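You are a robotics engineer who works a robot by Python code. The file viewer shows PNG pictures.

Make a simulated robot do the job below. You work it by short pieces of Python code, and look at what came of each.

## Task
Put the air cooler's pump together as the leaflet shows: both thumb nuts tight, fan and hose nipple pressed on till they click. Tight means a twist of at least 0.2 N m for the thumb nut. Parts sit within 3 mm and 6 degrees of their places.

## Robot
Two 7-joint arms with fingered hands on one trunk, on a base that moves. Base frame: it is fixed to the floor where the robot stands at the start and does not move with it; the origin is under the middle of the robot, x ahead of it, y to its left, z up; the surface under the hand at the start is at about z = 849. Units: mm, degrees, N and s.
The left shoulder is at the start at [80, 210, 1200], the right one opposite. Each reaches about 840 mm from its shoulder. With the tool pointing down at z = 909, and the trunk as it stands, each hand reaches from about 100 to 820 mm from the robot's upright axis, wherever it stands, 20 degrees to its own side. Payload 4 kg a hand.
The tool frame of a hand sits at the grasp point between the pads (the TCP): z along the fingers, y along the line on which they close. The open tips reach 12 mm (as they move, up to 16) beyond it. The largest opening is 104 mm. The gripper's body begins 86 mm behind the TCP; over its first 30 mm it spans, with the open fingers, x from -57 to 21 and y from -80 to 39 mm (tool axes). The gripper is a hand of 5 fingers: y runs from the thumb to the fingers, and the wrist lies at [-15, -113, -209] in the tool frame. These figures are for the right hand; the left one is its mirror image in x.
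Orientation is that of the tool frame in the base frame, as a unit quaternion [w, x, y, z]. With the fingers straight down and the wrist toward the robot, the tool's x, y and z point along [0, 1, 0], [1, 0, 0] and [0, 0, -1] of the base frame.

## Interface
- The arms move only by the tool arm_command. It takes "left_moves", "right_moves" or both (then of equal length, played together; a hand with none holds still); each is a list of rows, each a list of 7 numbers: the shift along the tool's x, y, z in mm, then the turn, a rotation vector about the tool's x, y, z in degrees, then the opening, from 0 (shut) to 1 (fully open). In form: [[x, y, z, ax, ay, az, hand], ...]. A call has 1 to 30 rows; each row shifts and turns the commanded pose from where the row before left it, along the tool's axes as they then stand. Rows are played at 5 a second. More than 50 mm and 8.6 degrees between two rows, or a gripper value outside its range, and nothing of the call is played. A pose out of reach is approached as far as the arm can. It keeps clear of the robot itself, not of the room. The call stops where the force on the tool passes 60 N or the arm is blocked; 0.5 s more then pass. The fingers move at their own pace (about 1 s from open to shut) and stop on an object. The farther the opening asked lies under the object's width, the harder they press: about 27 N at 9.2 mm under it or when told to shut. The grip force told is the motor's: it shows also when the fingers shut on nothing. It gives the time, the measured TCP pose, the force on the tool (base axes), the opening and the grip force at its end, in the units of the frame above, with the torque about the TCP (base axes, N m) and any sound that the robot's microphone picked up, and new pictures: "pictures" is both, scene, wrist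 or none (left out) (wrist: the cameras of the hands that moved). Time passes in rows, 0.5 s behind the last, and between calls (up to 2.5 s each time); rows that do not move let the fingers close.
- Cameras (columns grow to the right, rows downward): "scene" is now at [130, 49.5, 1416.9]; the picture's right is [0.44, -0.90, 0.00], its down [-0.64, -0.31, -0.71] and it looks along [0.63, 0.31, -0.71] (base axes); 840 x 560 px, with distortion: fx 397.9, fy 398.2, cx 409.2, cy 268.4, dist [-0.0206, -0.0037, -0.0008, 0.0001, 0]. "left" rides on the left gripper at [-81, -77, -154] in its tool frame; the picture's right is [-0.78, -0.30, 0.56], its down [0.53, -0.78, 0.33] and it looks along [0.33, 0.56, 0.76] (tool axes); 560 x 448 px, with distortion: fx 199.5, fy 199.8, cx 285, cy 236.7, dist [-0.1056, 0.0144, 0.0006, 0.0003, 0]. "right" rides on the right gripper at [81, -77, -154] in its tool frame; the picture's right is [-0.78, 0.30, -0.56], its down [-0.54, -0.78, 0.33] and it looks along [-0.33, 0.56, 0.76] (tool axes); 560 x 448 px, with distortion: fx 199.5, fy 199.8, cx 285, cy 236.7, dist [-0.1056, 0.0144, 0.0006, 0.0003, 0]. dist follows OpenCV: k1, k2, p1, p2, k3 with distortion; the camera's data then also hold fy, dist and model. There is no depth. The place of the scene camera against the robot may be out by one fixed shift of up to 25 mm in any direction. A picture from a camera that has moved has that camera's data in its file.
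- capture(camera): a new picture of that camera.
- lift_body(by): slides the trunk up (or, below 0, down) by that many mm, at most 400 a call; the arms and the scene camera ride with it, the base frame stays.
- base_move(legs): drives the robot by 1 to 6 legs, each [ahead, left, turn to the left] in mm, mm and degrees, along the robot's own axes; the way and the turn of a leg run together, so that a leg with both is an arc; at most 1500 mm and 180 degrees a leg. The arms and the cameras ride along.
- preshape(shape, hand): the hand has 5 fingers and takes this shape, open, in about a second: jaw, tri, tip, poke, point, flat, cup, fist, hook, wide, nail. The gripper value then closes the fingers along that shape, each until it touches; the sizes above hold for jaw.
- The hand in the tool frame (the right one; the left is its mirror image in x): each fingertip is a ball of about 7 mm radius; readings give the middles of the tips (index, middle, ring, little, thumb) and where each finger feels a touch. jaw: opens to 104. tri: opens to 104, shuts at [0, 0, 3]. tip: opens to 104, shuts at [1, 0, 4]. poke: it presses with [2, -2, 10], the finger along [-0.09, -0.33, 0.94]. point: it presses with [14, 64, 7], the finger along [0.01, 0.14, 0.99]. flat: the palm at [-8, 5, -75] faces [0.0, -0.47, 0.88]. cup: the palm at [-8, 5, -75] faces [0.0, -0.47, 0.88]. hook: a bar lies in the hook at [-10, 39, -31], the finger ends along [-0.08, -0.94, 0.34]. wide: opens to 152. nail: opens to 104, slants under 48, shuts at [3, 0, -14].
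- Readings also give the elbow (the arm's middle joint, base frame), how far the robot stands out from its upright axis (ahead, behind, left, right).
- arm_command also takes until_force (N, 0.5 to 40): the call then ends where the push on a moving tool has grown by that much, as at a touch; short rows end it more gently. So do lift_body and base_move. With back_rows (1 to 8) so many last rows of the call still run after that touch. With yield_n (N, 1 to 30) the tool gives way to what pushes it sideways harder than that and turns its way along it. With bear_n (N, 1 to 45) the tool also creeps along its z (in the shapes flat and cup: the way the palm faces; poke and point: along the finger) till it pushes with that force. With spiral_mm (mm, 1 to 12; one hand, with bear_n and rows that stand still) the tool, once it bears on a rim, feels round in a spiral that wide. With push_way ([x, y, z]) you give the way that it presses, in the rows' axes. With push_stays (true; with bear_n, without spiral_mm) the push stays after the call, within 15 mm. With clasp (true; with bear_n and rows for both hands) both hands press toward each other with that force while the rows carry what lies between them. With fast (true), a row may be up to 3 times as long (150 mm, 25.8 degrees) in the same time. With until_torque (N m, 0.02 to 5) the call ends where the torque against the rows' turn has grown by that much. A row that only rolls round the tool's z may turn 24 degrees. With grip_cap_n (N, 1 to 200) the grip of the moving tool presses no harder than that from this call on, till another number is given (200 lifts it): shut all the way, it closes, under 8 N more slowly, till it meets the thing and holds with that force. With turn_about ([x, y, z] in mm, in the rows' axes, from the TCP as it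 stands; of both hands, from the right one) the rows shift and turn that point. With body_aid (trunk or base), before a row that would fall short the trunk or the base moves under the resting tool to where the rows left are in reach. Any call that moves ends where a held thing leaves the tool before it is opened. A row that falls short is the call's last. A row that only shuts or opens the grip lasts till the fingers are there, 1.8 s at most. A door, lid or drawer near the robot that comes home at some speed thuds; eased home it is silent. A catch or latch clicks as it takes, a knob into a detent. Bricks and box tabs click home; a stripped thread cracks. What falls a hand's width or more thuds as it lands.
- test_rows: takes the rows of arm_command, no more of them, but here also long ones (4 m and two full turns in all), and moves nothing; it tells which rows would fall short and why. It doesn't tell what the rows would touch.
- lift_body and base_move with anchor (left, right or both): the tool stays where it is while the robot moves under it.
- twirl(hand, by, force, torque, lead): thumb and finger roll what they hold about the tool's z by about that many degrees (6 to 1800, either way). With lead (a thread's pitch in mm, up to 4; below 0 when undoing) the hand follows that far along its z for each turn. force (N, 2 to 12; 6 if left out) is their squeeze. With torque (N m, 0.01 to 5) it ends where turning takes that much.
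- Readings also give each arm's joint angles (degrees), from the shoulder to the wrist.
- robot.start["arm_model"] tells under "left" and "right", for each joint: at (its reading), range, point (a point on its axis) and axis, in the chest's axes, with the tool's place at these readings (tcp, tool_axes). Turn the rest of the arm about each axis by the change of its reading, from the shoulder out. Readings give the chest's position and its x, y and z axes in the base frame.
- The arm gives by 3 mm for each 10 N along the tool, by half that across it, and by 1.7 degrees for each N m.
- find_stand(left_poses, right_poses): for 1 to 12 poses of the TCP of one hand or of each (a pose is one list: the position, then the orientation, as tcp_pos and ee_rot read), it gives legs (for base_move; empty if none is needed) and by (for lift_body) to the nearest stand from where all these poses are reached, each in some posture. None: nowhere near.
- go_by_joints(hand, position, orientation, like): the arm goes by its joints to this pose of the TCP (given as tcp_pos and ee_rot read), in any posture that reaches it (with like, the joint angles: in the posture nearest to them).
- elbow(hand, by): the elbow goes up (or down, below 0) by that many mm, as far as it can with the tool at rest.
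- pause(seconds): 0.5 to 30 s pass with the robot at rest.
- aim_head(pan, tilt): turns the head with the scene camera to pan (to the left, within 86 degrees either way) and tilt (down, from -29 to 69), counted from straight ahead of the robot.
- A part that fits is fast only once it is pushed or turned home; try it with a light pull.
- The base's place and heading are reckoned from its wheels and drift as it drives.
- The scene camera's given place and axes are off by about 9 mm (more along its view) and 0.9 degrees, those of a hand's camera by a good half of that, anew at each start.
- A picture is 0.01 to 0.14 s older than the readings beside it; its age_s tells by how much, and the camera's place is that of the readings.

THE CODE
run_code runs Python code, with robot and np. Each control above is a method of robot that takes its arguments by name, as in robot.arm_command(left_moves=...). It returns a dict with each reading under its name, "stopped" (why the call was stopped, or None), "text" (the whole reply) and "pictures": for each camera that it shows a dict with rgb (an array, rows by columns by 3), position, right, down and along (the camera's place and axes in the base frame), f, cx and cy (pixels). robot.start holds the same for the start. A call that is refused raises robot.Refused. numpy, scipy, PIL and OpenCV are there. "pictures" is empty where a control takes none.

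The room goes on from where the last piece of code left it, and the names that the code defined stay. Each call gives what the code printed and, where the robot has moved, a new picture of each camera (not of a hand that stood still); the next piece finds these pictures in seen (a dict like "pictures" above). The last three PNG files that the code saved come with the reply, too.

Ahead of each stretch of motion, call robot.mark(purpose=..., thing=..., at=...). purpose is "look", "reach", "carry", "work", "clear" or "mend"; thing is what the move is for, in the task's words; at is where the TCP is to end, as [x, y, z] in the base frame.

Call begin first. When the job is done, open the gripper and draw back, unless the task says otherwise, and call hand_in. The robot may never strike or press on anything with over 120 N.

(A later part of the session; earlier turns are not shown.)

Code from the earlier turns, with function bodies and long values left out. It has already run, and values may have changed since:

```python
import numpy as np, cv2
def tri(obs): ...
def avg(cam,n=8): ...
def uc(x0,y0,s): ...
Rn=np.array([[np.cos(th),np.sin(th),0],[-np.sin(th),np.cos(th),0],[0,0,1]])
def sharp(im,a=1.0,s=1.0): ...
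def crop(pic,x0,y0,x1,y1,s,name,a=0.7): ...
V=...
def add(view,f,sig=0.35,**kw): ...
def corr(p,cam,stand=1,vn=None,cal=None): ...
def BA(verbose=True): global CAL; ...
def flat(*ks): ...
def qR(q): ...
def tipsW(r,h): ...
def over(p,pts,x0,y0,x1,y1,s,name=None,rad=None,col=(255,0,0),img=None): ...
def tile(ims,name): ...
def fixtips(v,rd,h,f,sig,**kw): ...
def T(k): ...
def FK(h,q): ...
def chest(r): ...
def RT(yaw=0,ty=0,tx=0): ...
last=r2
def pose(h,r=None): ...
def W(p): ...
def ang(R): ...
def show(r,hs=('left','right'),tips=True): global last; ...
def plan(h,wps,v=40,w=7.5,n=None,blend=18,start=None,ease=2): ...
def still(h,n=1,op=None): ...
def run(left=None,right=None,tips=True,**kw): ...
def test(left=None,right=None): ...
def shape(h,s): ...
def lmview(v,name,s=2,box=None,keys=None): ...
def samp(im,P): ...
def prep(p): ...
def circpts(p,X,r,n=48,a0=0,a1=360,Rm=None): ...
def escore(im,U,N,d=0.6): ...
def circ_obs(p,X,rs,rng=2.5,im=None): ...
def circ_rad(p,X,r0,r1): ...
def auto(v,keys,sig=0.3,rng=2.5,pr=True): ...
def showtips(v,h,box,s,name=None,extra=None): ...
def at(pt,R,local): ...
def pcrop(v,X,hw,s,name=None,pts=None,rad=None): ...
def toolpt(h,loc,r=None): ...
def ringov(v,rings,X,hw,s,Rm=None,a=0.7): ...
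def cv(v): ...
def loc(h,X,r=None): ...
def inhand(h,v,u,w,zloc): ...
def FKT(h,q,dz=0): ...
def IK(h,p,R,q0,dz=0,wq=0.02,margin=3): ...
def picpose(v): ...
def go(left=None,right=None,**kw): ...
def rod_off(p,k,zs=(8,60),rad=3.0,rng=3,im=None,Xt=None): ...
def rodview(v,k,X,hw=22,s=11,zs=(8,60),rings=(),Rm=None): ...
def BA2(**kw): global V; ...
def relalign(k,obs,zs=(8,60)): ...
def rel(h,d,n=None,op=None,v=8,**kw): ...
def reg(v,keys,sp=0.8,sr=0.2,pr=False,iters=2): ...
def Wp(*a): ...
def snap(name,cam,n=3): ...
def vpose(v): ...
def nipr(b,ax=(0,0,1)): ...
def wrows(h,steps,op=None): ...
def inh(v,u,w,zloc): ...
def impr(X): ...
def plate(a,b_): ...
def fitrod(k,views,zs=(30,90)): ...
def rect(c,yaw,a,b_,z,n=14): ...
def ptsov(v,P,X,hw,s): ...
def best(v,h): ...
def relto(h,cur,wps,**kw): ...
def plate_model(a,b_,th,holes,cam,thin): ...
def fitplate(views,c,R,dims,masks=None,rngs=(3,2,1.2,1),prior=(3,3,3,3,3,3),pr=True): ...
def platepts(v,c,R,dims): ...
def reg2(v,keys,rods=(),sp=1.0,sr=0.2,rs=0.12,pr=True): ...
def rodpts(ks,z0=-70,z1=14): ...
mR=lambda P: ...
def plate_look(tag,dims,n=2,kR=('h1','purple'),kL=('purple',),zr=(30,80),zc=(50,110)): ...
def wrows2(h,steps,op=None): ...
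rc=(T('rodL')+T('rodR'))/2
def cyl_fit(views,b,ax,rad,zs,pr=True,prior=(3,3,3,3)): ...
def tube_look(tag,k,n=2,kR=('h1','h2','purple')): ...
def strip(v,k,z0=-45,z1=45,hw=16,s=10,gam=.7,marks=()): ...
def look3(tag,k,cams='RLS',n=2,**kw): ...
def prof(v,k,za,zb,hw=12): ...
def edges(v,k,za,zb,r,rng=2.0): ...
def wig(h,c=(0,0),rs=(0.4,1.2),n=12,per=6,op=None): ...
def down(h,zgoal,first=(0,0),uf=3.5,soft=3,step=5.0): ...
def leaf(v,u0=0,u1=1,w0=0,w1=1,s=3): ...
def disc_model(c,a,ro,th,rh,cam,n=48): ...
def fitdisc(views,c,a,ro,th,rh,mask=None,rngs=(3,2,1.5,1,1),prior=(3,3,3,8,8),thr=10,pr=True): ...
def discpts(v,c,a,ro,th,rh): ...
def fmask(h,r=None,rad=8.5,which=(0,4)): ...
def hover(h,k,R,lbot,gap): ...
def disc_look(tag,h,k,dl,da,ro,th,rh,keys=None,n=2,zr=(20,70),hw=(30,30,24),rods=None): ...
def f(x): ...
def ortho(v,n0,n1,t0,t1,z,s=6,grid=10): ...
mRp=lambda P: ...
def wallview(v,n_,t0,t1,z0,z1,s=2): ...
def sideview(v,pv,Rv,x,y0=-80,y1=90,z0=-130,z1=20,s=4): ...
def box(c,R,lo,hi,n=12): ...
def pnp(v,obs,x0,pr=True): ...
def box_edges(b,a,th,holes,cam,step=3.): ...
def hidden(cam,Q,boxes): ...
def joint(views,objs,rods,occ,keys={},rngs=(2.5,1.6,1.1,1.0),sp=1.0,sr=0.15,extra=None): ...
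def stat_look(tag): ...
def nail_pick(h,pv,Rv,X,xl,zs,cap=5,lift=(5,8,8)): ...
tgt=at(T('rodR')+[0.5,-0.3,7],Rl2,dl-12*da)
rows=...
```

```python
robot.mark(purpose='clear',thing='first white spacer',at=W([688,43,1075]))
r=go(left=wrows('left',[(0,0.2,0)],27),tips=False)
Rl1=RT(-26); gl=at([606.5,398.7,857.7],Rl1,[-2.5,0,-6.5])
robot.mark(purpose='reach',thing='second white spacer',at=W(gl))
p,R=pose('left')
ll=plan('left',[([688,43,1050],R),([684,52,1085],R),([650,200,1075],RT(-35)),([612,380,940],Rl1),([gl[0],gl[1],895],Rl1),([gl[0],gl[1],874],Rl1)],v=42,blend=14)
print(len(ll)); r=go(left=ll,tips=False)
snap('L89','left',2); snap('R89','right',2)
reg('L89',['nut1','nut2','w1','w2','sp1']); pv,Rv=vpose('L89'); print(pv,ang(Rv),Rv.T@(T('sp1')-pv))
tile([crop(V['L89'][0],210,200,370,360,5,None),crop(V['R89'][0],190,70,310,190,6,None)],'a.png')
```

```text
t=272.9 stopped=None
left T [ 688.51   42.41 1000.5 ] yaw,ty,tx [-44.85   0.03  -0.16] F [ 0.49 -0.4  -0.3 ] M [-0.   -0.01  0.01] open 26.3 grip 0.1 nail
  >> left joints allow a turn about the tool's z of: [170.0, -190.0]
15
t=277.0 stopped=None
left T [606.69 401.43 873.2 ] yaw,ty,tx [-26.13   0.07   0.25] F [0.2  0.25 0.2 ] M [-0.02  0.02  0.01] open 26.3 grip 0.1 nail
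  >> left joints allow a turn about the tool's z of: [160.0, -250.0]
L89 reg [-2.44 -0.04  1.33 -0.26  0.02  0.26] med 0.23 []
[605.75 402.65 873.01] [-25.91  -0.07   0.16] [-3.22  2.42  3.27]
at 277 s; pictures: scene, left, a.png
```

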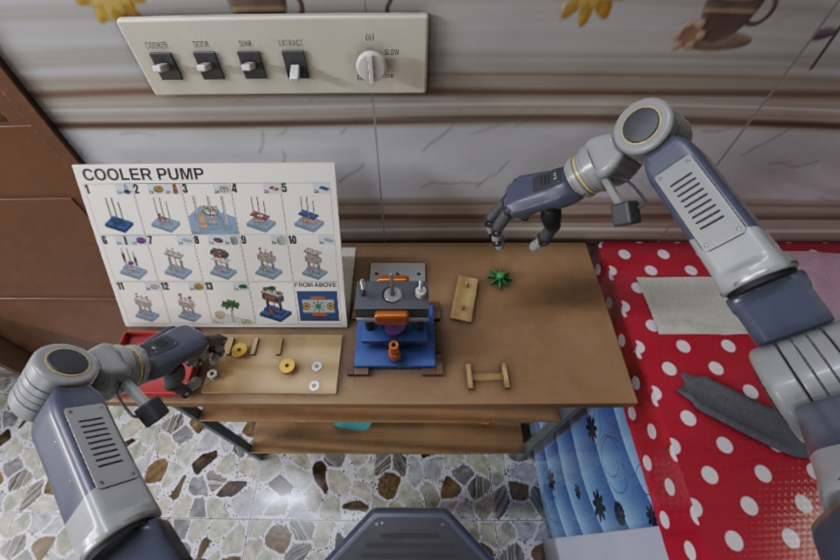

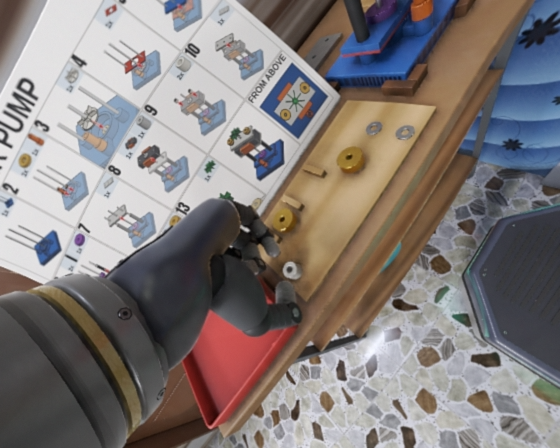

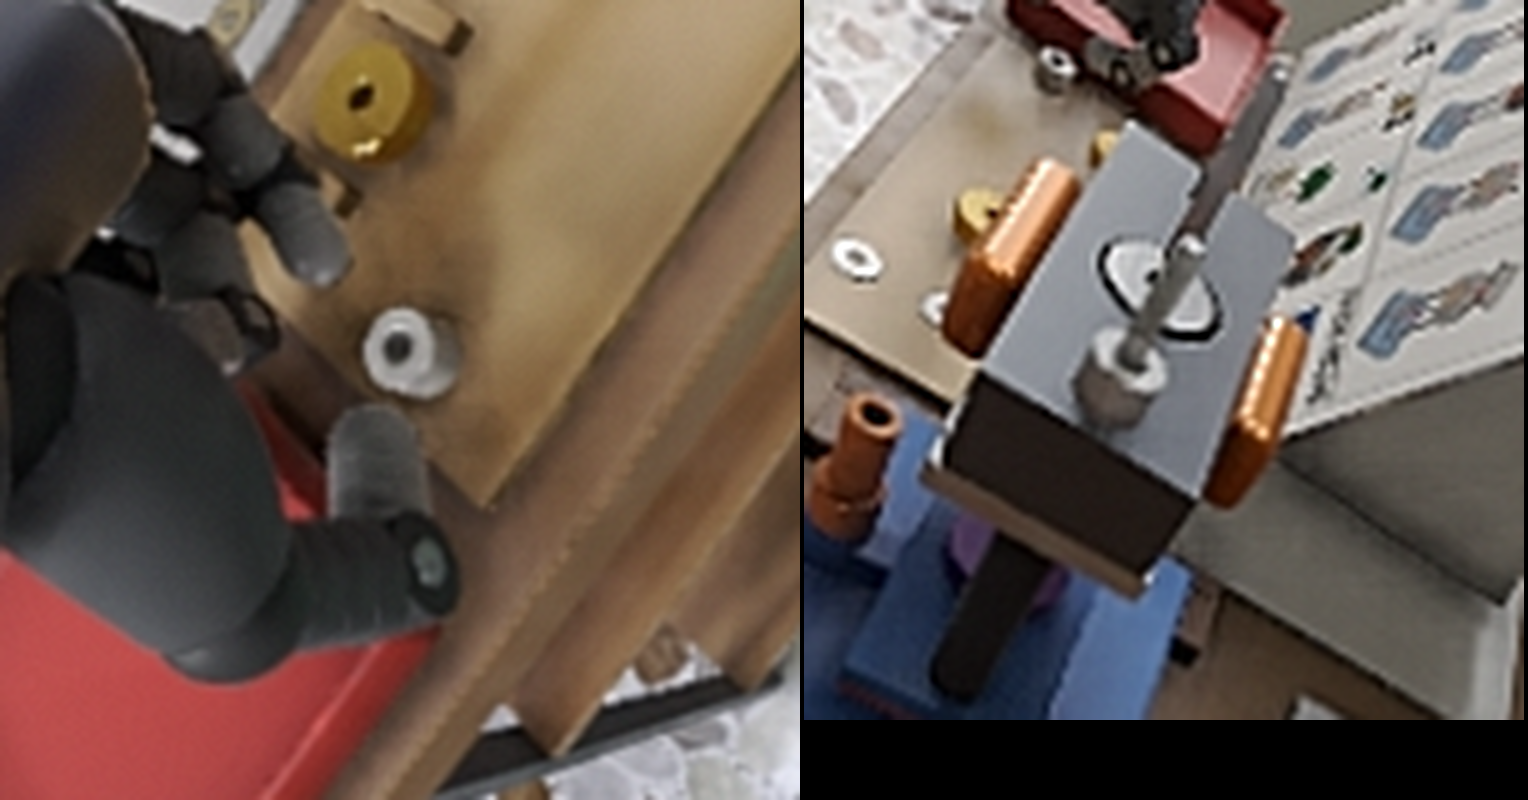

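```python
for z in (865,875):
    tile([ortho('L84',540,720,380,470,z,4),ortho('S81',540,720,380,470,z,4),ortho('R81',540,720,380,470,z,4),ortho('R62',540,720,380,470,z,4)],'a.png' if z==865 else 'b.png')
```

```text
at 277 s; pictures: a.png, b.png
```

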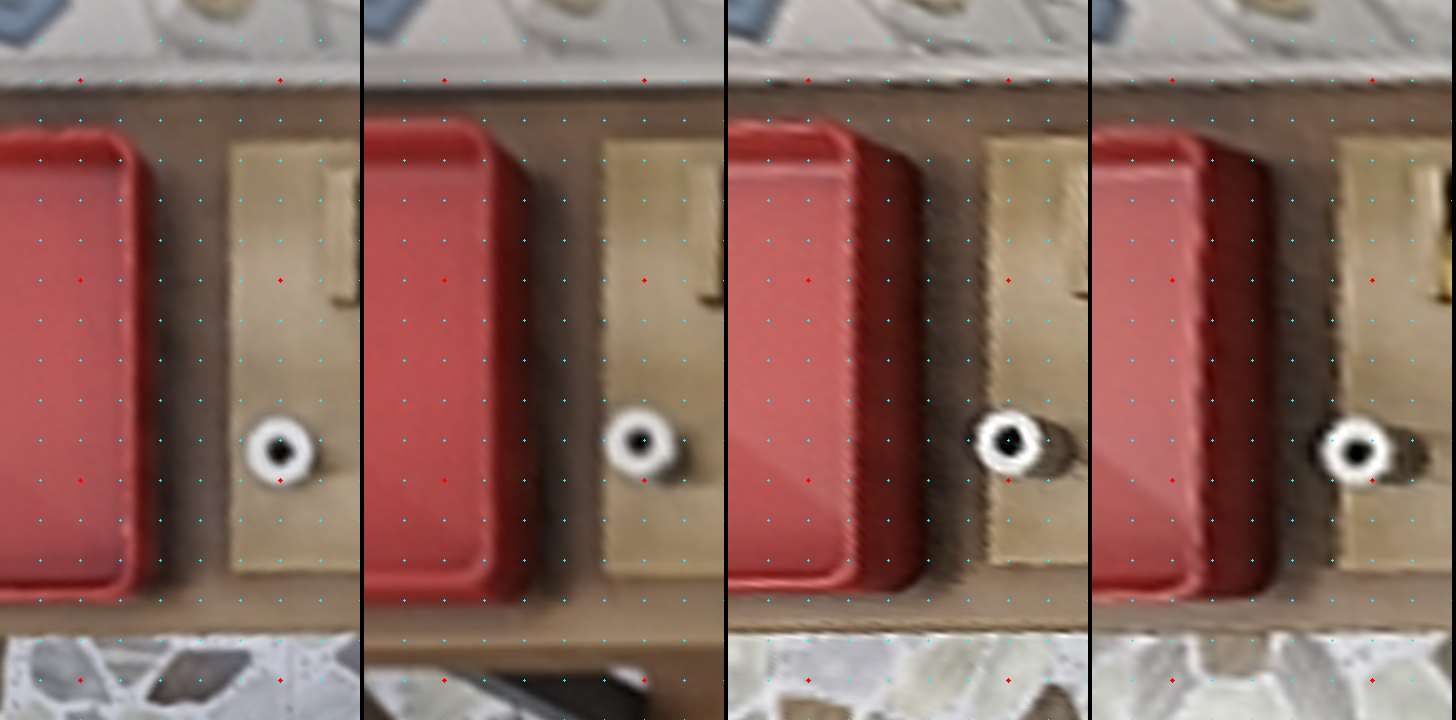

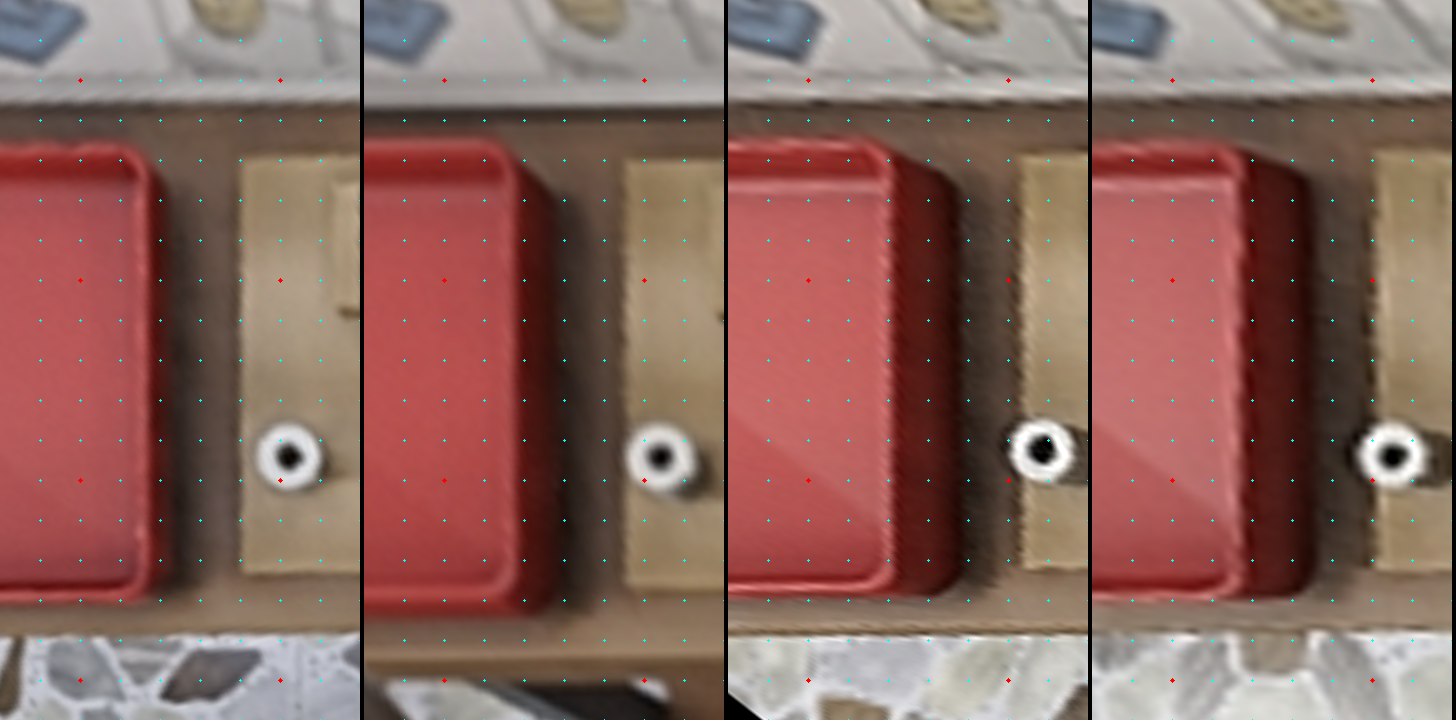

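```python
r=nail_pick('left',pv,Rv,T('sp1'),-2.7,857.0,cap=5)
robot.mark(purpose='carry',thing='second white spacer onto the left stud',at=W([686,132,999]))
snap('L90','left',3); reg('L90',['nut2','w1','w2','nut1']); pv,Rv=vpose('L90')
m=fmask('left',rad=7.5)
c,a=fitdisc(['L90'],pv+Rv@np.array([-3.2,-0.9,-20]),[0,0,1],8,12,3.3,m,rngs=(2,1.5,1,1),prior=(1,1,.5,5,5),thr=6)
dl,da=Rv.T@(c-pv),Rv.T@a; print(dl,da)
tile([ptsov('L90',discpts('L90',c,a,8,12,3.3),Wp(*c)-[0,0,5],22,18)],'a.png')
```

```text
t=278.1 stopped=None
left T [610.29 399.34 855.8 ] yaw,ty,tx [-26.13   0.07   0.25] F [-0.12  1.11 -0.3 ] M [ 0.    0.03 -0.03] open 26.3 grip 0.1 nail
  >> left joints allow a turn about the tool's z of: [140.0, -240.0]
t=279.3 stopped=None
left T [609.95 399.57 850.6 ] yaw,ty,tx [-26.2   0.    0. ] F [-1.16 -1.38  2.5 ] M [-0.05 -0.12 -0.07] open 26.5 grip 0.1 nail
  >> left_mean force: [-0.45, -0.17, 0.95]
  >> left_touch: [[1.9, 40.2, -13.5], -, -, -, -]
  >> right_mean force: [-0.02, -0.1, 0.09]
  >> left joints allow a turn about the tool's z of: [140.0, -230.0]
t=281.2 stopped=None
left T [609.88 400.24 849.5 ] yaw,ty,tx [-26.04   0.16   0.01] F [-0.81  1.26  3.3 ] M [-0.04 -0.04  0.01] open 9.3 grip 5.2 nail
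  tips [[-3.1, 11.6, -13.2], [8.0, -3.3, -55.7], [24.9, -6.5, -63.0], [37.4, -6.6, -68.1], [-1.9, -13.6, -15.0]] q [29.5, 2.0, 12.5, 86.2, 34.9, -75.5, -73.6] elb [ 288.46  260.96 1048.6 ]
  >> left_touch: [[-3.0, 8.5, -9.6], -, -, -, [-1.6, -8.8, -14.5]]
  >> left joints allow a turn about the tool's z of: [140.0, -230.0]
t=282.3 stopped=None
left T [611.11 399.25 869.7 ] yaw,ty,tx [-26.13   0.08   0.08] F [-0.2  -0.25 -0.1 ] M [0.03 0.02 0.  ] open 8.9 grip 5.0 nail
  tips [[-3.1, 11.6, -13.2], [8.3, -2.5, -57.1], [24.9, -6.0, -63.7], [35.7, -6.1, -69.5], [-1.9, -13.6, -15.0]] q [29.4, 2.2, 12.5, 89.9, 34.2, -78.8, -71.2] elb [ 294.77  262.45 1051.9 ]
  >> left_touch: [[-3.1, 6.2, -13.0], -, -, -, [-1.9, -7.7, -14.5]]
  >> left joints allow a turn about the tool's z of: [150.0, -240.0]
L90 reg [-1.38 -0.04  0.44 -0.38  0.04  0.32] med 0.24 []
disc top [607.73 398.09 888.23] lean n,t [ 3.16 -0.8 ] [57] med 0.12
[ -2.93  -0.67 -19.21] [ 0.01  0.05 -1.  ]
L90 crop 257 246 18
at 282 s; pictures: scene, left, a.png
```

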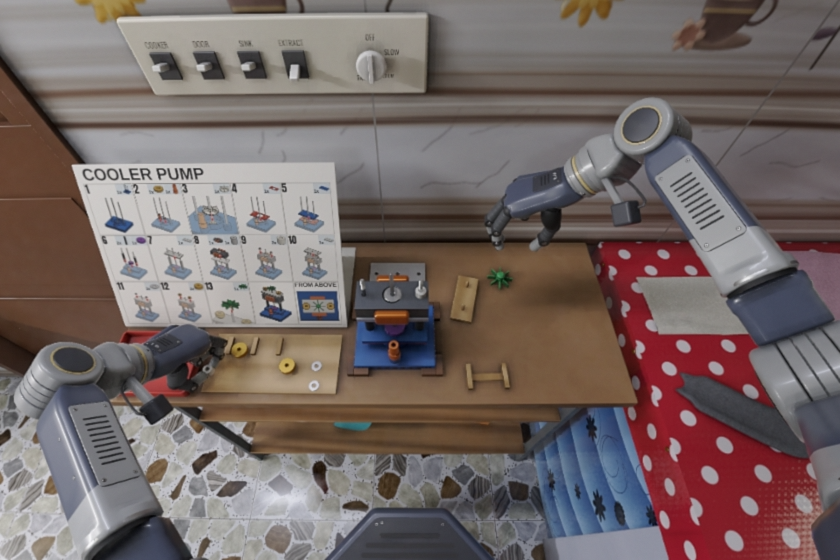

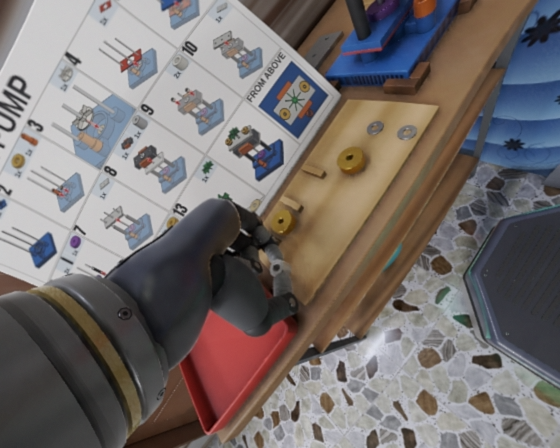

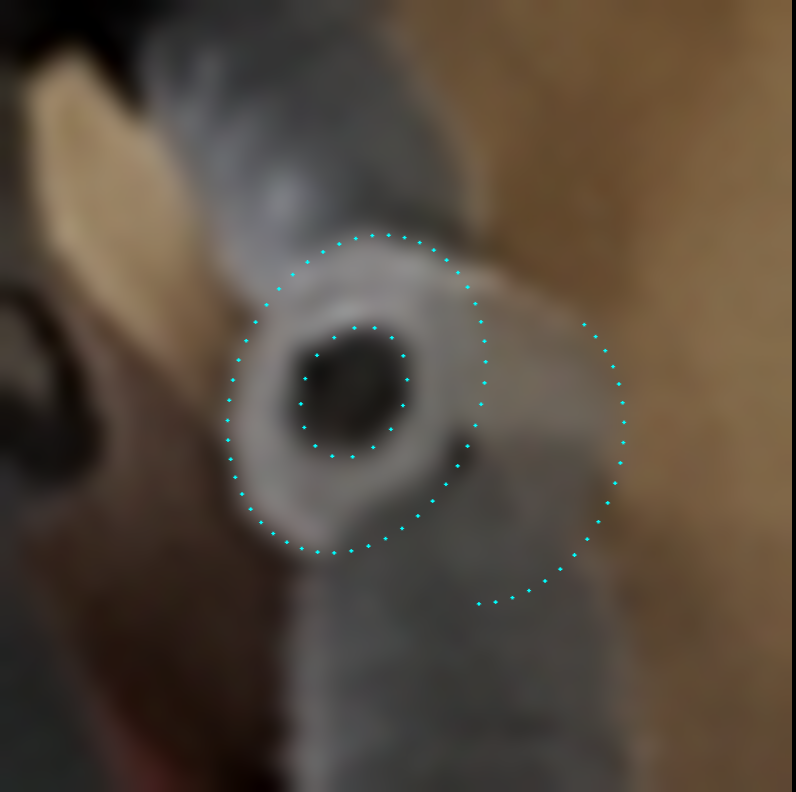

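```python
Rl2=RT(-30); tgt=at(T('rodL')+[0.3,-1.0,6],Rl2,dl-12*da); print(tgt)
rows=plan('left',[([612,380,980],RT(-26)),([660,200,1078],Rl2),([tgt[0]-3,tgt[1]+10,1076],Rl2),(tgt+[0,0,8],Rl2),(tgt,Rl2)],v=38,blend=14)
r=go(left=rows,tips=False)
look3('91','rodL',cams='LRS',z0=-40,z1=35,hw=16,s=15)
p=cv('R91'); d=T('rodL')-Rn@p['position']; e=np.cross(d,[0,0,1.]); e/=np.linalg.norm(e); 
for k in ('rodC','rodR'):
    q=T(k)-Rn@p['position']; print(k,'expected at',(q@e)*np.linalg.norm(d[:2])/np.linalg.norm(q[:2]))
```

```text
[ 686.78  131.16 1042.15]
t=286.2 stopped=None
left T [ 686.63  134.69 1042.  ] yaw,ty,tx [-29.94  -0.05  -0.41] F [ 0.62  0.52 -0.7 ] M [-0.04 -0.01  0.  ] open 8.4 grip 4.5 nail
  >> left_touch: [[-3.7, 5.9, -12.0], -, -, -, [-2.5, -9.0, -14.4]]
  >> left joints allow a turn about the tool's z of: [190.0, -210.0]
L91 right of picture = (n,t) [ 0.26 -0.97]
R91 right of picture = (n,t) [ 1.   -0.02]
S91 right of picture = (n,t) [ 0.23 -0.97]
rodC expected at 1.7386134766169832
rodR expected at 4.374664174284642
at 286 s; pictures: scene, left, a.png
```

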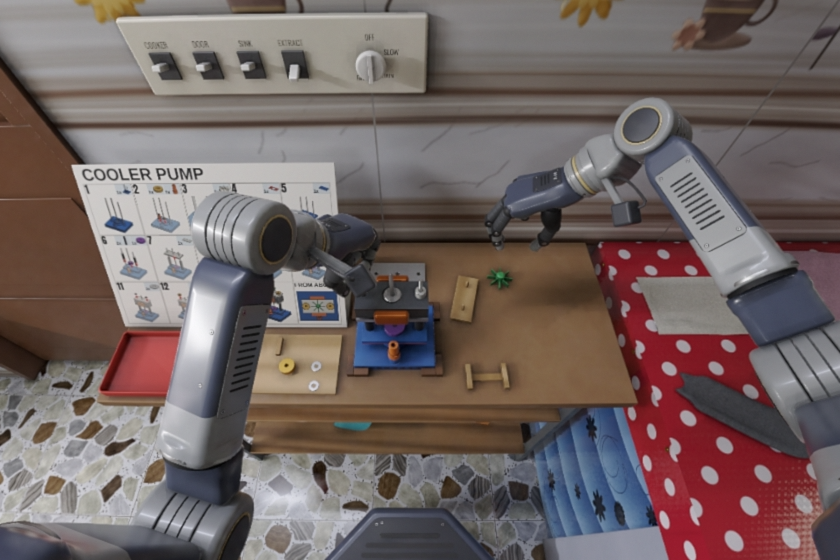

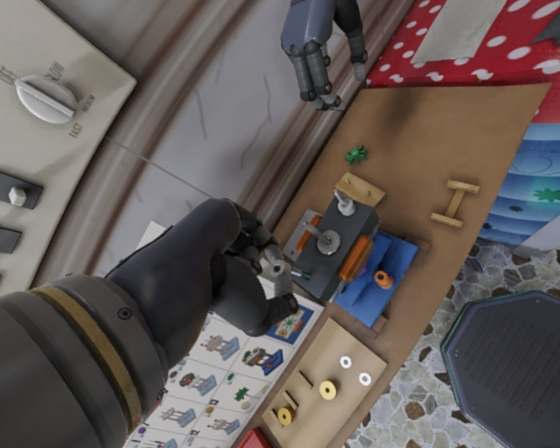

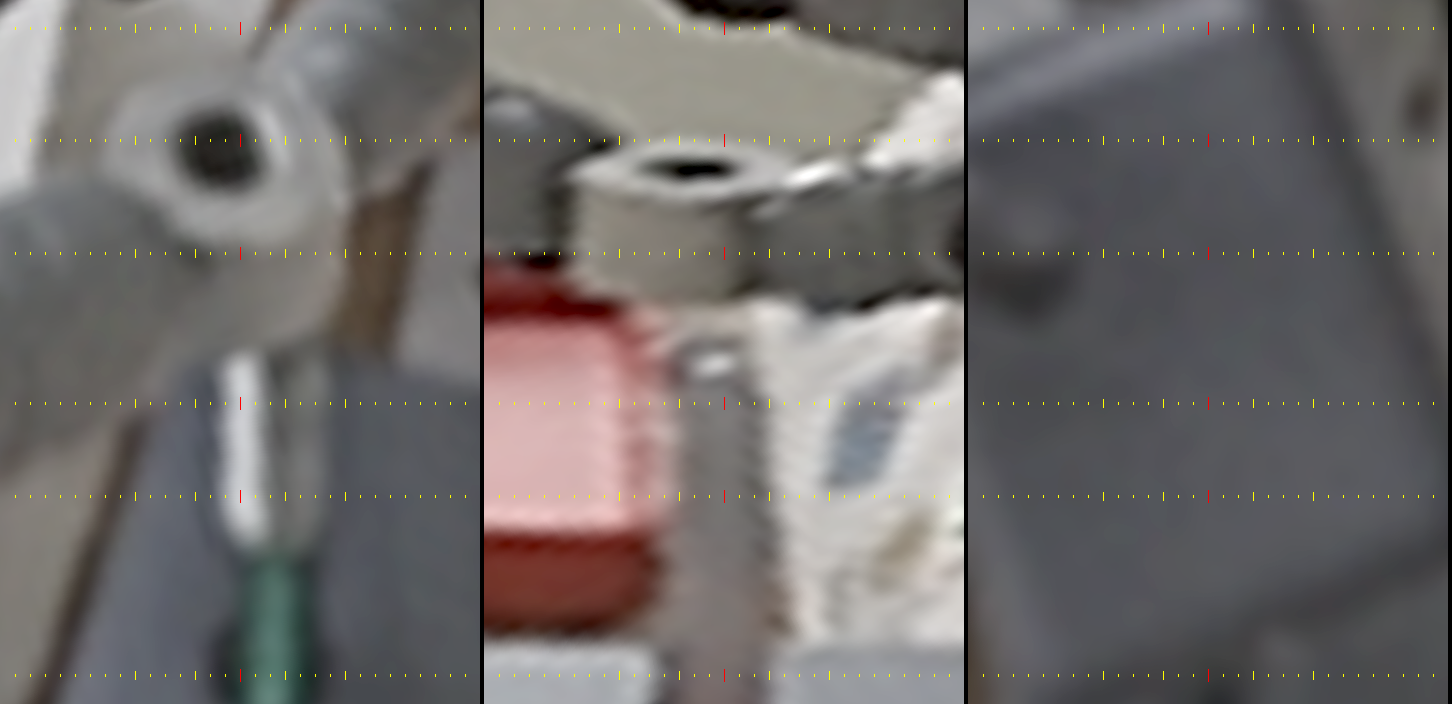

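```python
r=go(left=wrows('left',[(0.6,-3.3,-3)]),tips=False)
look3('92','rodL',cams='LR',z0=-40,z1=30,hw=16,s=18)
```

```text
t=286.7 stopped=None
left T [ 686.44  130.17 1038.9 ] yaw,ty,tx [-29.94  -0.06  -0.25] F [-0.32  0.01  0.2 ] M [ 0.04 -0.03  0.  ] open 8.9 grip 5.2 nail
  >> left_touch: [[-2.6, 5.4, -12.2], -, -, -, [-1.8, -9.0, -14.0]]
  >> left joints allow a turn about the tool's z of: [190.0, -210.0]
L92 right of picture = (n,t) [ 0.29 -0.96]
R92 right of picture = (n,t) [ 1.   -0.02]
at 287 s; pictures: scene, left, a.png
```

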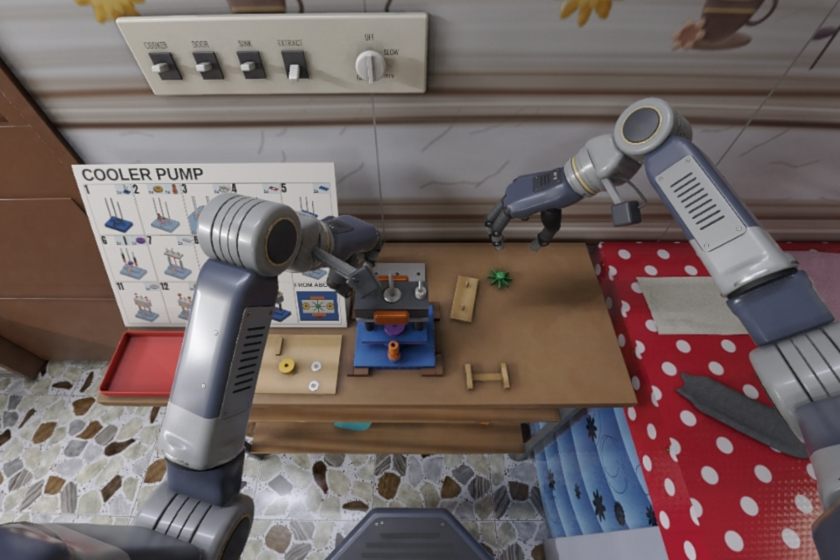

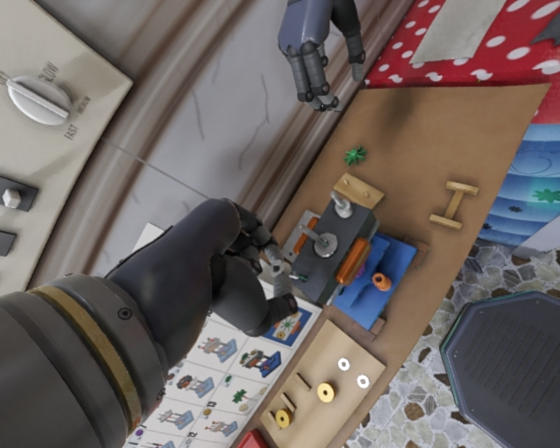

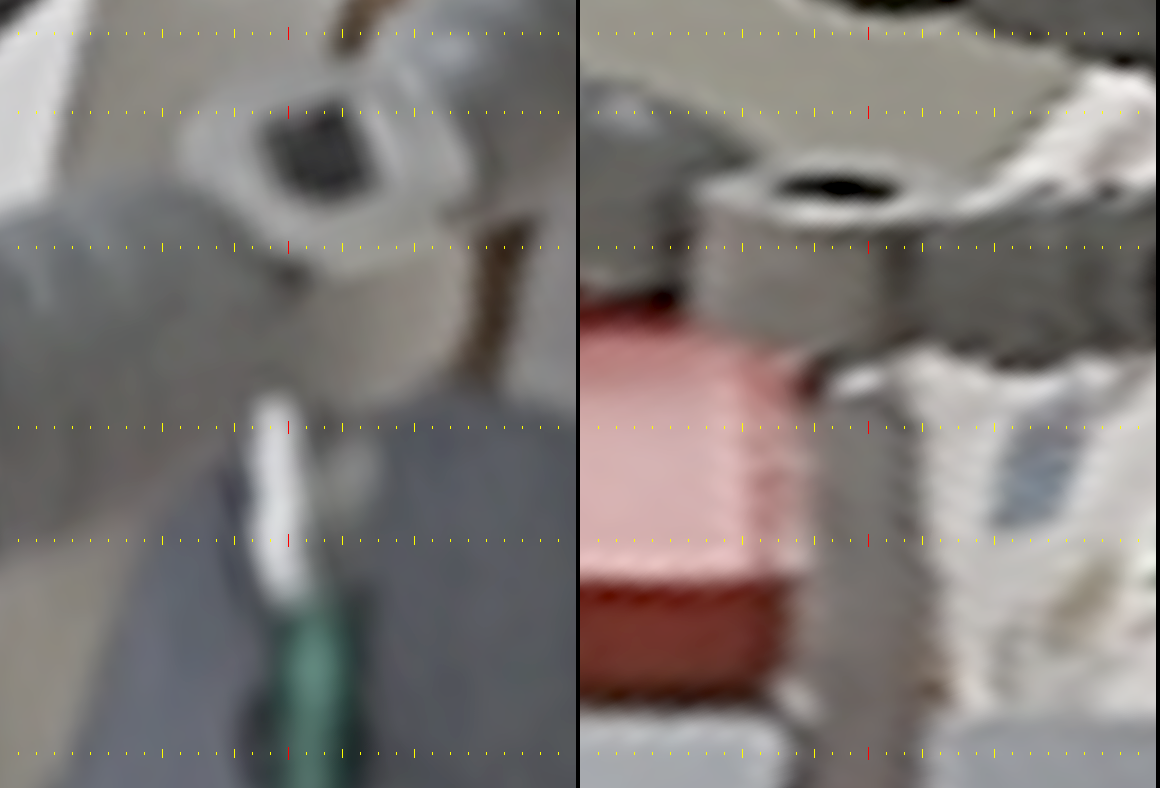

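```python
r=down('left',999.5,(0.0,0.45),uf=3,step=4)
```

```text
t=289.2 stopped=stopped in row 10 (left hand): the force on the tool changed by as much as was asked; the commanded pose now lies on the row's line, as far along as the tool got
left T [ 685.43  131.18 1015.  ] yaw,ty,tx [-29.86   0.03  -0.32] F [ 0.07 -0.67 -0.9 ] M [-0.01  0.    0.01] open 9.0 grip 4.8 nail
  >> left_touch: [[-2.0, 5.8, -11.0], -, -, -, [-1.9, -8.3, -13.9]]
  >> left joints allow a turn about the tool's z of: [190.0, -200.0]
  >> stopped in row 10 (left hand): the force on the tool changed by as much as was asked; the commanded pose now lies on the row's line, as far along as the tool got
at 289 s; pictures: scene, left
```

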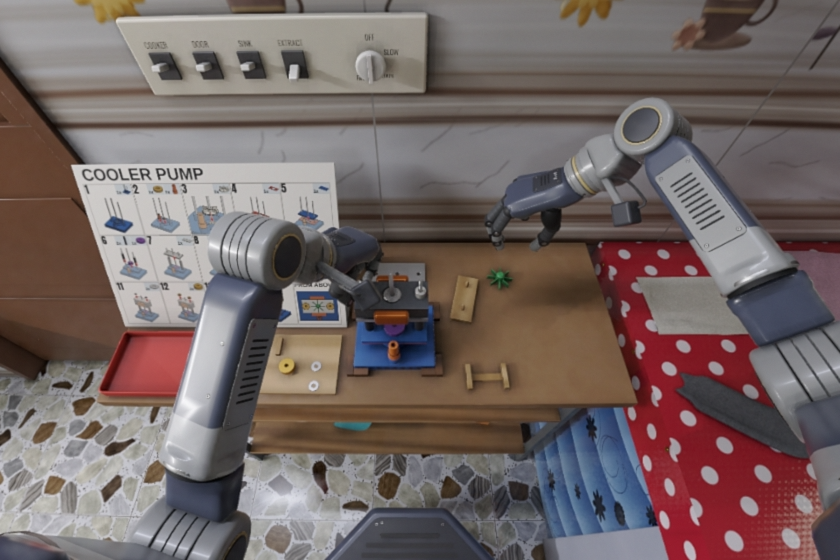

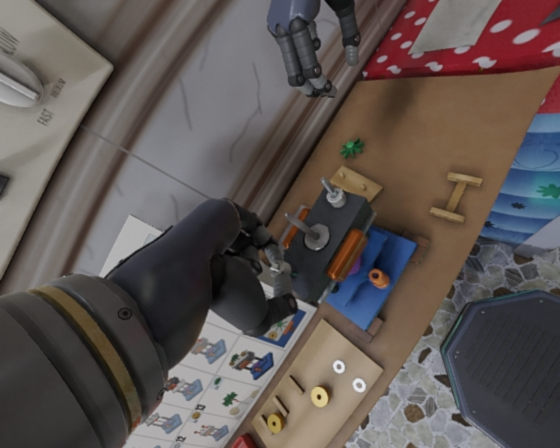

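```python
z0=pose('left')[0][2]
r=go(left=wig('left',(0.1,-0.3),rs=(0.4,1.0),n=7),bear_n=2,tips=False); sank=z0-pose('left')[0][2]; print('sank',sank)
if sank>3: r=down('left',999.5,uf=3,step=4,soft=0)
```

```text
t=291.4 stopped=None
left T [ 685.53  129.44 1007.8 ] yaw,ty,tx [-29.94  -0.05  -0.41] F [ 0.9  -0.44  0.  ] M [ 0.02 -0.01 -0.02] open 9.0 grip 5.0 nail
  >> left_touch: [[-2.9, 5.0, -11.1], -, -, -, [-1.4, -9.3, -14.0]]
  >> left joints allow a turn about the tool's z of: [190.0, -200.0]
sank 7.2000000000000455
t=292.3 stopped=None
left T [687.38 130.67 999.3 ] yaw,ty,tx [-29.94  -0.06  -0.25] F [ 0.07  0.19 -0.3 ] M [ 0.02  0.   -0.01] open 8.6 grip 5.4 nail
  >> left_touch: [[-2.9, 5.8, -11.9], -, -, -, [-2.3, -9.1, -14.6]]
  >> left joints allow a turn about the tool's z of: [190.0, -200.0]
at 292 s; pictures: scene, left
```

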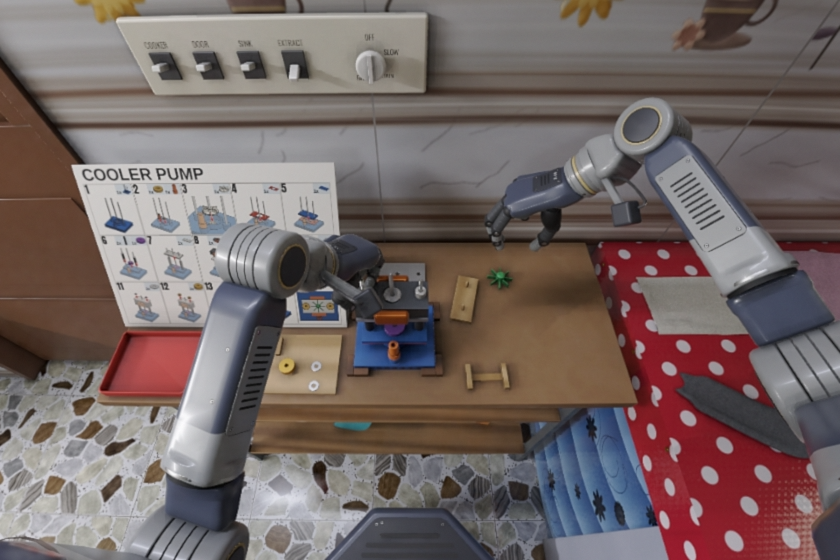

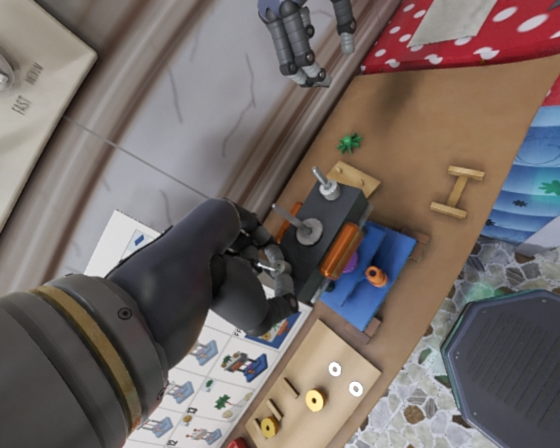

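```python
def pump_pts(top=True):
    P=[T(k)-np.outer(np.arange(0,60,3),[0,0,1]) for k in ('rodL','rodC','rodR')]
    P.append(box(np.array([rc[0],rc[1],1005.5]),np.eye(3),(-27,-56,-37),(27,56,0),20)@Rn.T); P.append(box(np.array([rc[0],rc[1],1005.5]),np.eye(3),(-39,-25,-26),(39,25,-3),12)@Rn.T)
    return np.vstack(P)
def segd(P,a,b):
    t=np.clip((P-a)@(b-a)/((b-a)@(b-a)),0,1); return np.linalg.norm(P-a-t[:,None]*(b-a),axis=1).min()
def clear(h,p,R,q0=None):
    sx=1 if h=='right' else -1; q,e=IK(h,p,R,np.array(q0 if q0 is not None else last[h+'_joint angles'])); _,_,pts,_=FKT(h,q); P=pump_pts()
    f=lambda l:p+R@(np.array(l,float)*[sx,1,1]); w=f((-15,-113,-209))
    print('ik err %.1f'%e,q.round(0),'elbow',pts[3].round(0),'wrist',w.round(0),'| forearm %.0f hand %.0f camera %.0f bracket %.0f'%(segd(P,w,pts[3])-44,segd(P,w,f((-15,-40,-125)))-36,np.linalg.norm(P-f((84,-82,-162)),axis=1).min()-24,segd(P,f((84,-82,-165)),f((10,-90,-180)))-10))
for lam in (20,25,30):
    clear('right',np.array([824.7,91.3,848]),RT(0,lam),[45,39,-62,64,24,-44,14])
```

```text
ik err 0.0 [  2.  39. -55.  46.  19. -34.  51.] elbow [ 480. -174. 1107.] wrist [ 712.    6. 1039.] | forearm -2 hand -7 camera 9 bracket 15
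ik err 0.0 [  5.  38. -54.  46.  25. -30.  46.] elbow [ 473. -180. 1103.] wrist [ 712.  -11. 1031.] | forearm 5 hand 2 camera 10 bracket 16
ik err 0.0 [  6.  37. -54.  45.  35. -25.  38.] elbow [ 468. -185. 1100.] wrist [ 712.  -26. 1021.] | forearm 16 hand 14 camera 10 bracket 17
at 292 s; pictures: none, as the robot has not moved
```

```python
robot.mark(purpose='clear',thing='second white spacer',at=W([687,131,1075]))
r=go(left=wrows('left',[(0,0,0)],28),tips=False)
Rhp=RT(2,27); gh=np.array([824.6,91.4,851.5])
robot.mark(purpose='reach',thing='second grey plate',at=W(gh))
r=shape('right','nail')
p,R=pose('left'); Rw=RT(-12); gw=at([626.6,224.0,857.7],Rw,[-2.5,0,-6.5]); print(gw)
ll=plan('left',[([687,131,1052],R),([680,145,1085],R),([635,235,1050],RT(-22)),([gw[0],gw[1]+3,930],Rw),([gw[0],gw[1],890],Rw),([gw[0],gw[1],868],Rw)],v=34,blend=14)
rr=plan('right',[([800,-85,990],RT(35,14),75),([822,-20,950],Rhp,57),([823,70,915],Rhp,57),([823,88,892],Rhp,57)],v=30,w=7,blend=14)
print(len(ll),len(rr)); n=max(len(ll),len(rr))
ll=plan('left',[([687,131,1052],R),([680,145,1085],R),([635,235,1050],RT(-22)),([gw[0],gw[1]+3,930],Rw),([gw[0],gw[1],890],Rw),([gw[0],gw[1],868],Rw)],n=n,blend=14)
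rr=plan('right',[([800,-85,990],RT(35,14),75),([822,-20,950],Rhp,57),([823,70,915],Rhp,57),([823,88,892],Rhp,57)],n=n,v=30,w=7,blend=14)
test(left=ll,right=rr)
for q in ((np.array([gw[0],gw[1],851]),Rw),(np.array([635,235,1050.]),RT(-22))): clear('left',*q)
```

```text
t=293.8 stopped=None
left T [687.38 130.67 999.5 ] yaw,ty,tx [-29.94  -0.05  -0.41] F [ 0.19  0.78 -1.  ] M [ 0.02 -0.02 -0.01] open 28.5 grip 0.0 nail
  >> left_mean force: [0.07, -0.09, -0.01]
  >> right_mean force: [-0.09, 0.0, -0.1]
  >> left joints allow a turn about the tool's z of: [190.0, -200.0]
t=294.7 stopped=None
right T [ 770.48 -114.41 1024.1 ] yaw,ty,tx [79.99  0.09 -0.24] F [-0.19 -0.78  0.4 ] M [-0.    0.04 -0.04] open 102.6 grip 0.1 nail
  tips [[1.6, 57.8, 1.2], [-10.3, -4.1, -44.0], [-24.9, -7.4, -55.2], [-36.4, -7.8, -61.5], [-0.6, -59.4, 1.8]] q [38.9, 57.2, -61.0, 65.1, 81.6, -82.0, -65.3] elb [ 480.07 -317.65 1178.6 ]
[627.12 226.45 851.2 ]
14 18
18 rows: every row is in reach
left fingertips at the last pose, as now bent (base frame): [[528.0, 431.0, 882.0], [502.0, 437.0, 915.0], [497.0, 453.0, 923.0], [494.0, 465.0, 930.0], [486.0, 425.0, 883.0]]
right fingertips at the last pose, as now bent (base frame): [[794.0, 393.0, 891.0], [748.0, 341.0, 927.0], [752.0, 323.0, 930.0], [756.0, 311.0, 931.0], [686.0, 348.0, 890.0]]
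ik err 0.0 [  3. -12.  -4.  98.   9. -50. -15.] elbow [ 219.  266. 1059.] wrist [ 520.  265. 1060.] | forearm 148 hand 89 camera 102 bracket 117
ik err 0.0 [  8.   8.  -3. 123.  17. -97. -20.] elbow [ 322.  273. 1049.] wrist [ 536.  291. 1259.] | forearm 258 hand 168 camera 213 bracket 229
at 295 s; pictures: scene, right, left
```

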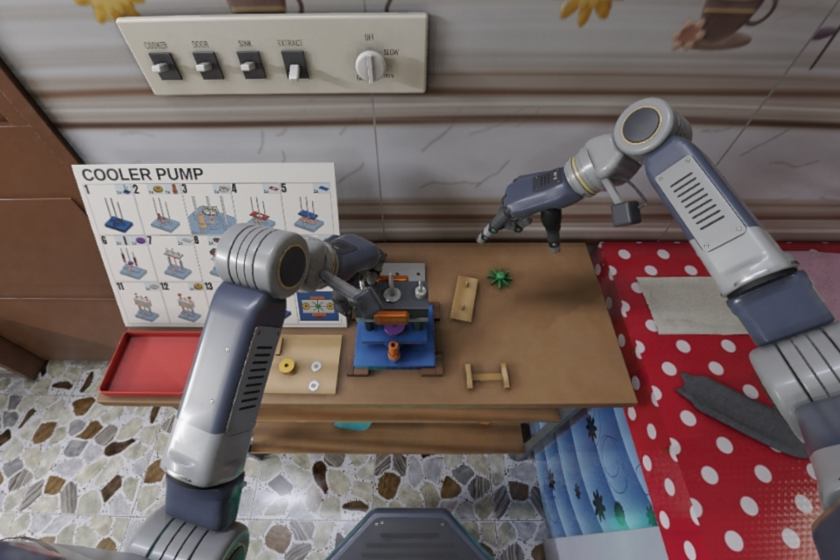

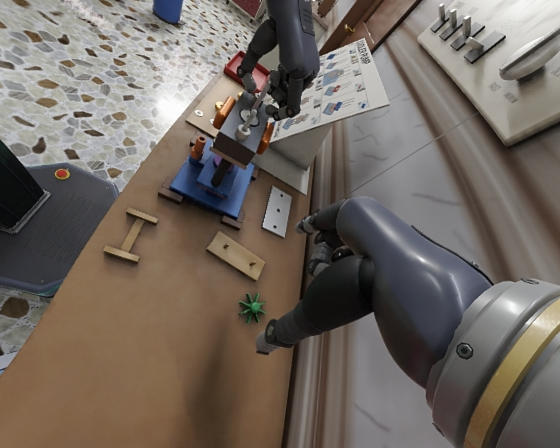

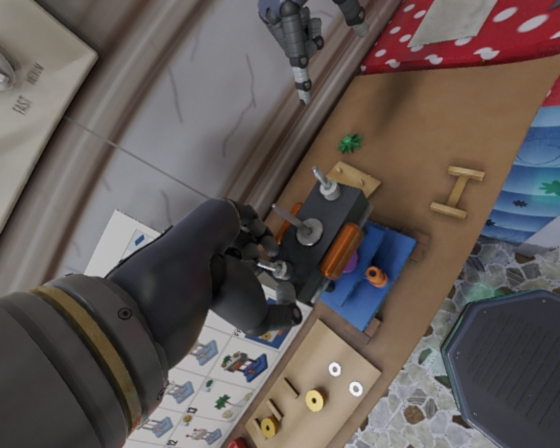

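```python
Rw=RT(-45); gw=at([626.6,224.0,857.7],Rw,[-2.5,0,-6.5]); print(gw)
ll=plan('left',[([687,131,1052],R),([680,145,1085],R),([635,235,1050],RT(-38)),([gw[0],gw[1]+3,930],Rw),([gw[0],gw[1],890],Rw),([gw[0],gw[1],866],Rw)],n=n,blend=14)
r=go(left=ll,right=rr)
for c,k in (('right','R'),('left','L'),('scene','S')): snap(k+'93',c,2)
tile([crop(V['S93'][0],320,200,520,360,4,None),crop(V['L93'][0],220,200,380,360,4,None)],'a.png')
```

```text
[628.37 225.77 851.2 ]
t=299.4 stopped=None
left T [627.65 225.52 867.3 ] yaw,ty,tx [-45.1   -0.29   0.19] F [-0.63  0.02 -0.5 ] M [-0.02 -0.    0.01] open 28.5 grip 0.1 nail
  tips [[-2.0, 20.9, -14.3], [8.3, -4.9, -46.6], [24.8, -6.4, -55.1], [37.3, -7.8, -62.1], [-1.3, -21.8, -15.1]] q [12.0, -2.8, -2.0, 93.9, 31.4, -71.1, -60.3] elb [ 262.7   265.44 1051.9 ]
right T [822.75  88.73 893.5 ] yaw,ty,tx [ 1.96 26.95  0.08] F [0.17 0.47 0.  ] M [-0.03  0.01  0.  ] open 57.1 grip 0.1 nail
  tips [[0.1, 35.9, -6.5], [-9.3, -4.1, -47.3], [-24.9, -7.4, -55.2], [-36.4, -7.8, -61.5], [-0.2, -34.9, -7.4]] q [10.4, 38.1, -56.2, 55.1, 30.8, -35.6, 40.9] elb [ 468.8  -198.18 1108.3 ]
  >> left joints allow a turn about the tool's z of: [170.0, -150.0]
  >> right joints allow a turn about the tool's z of: [80.0, -10.0]
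at 299 s; pictures: scene, right, left, a.png
```

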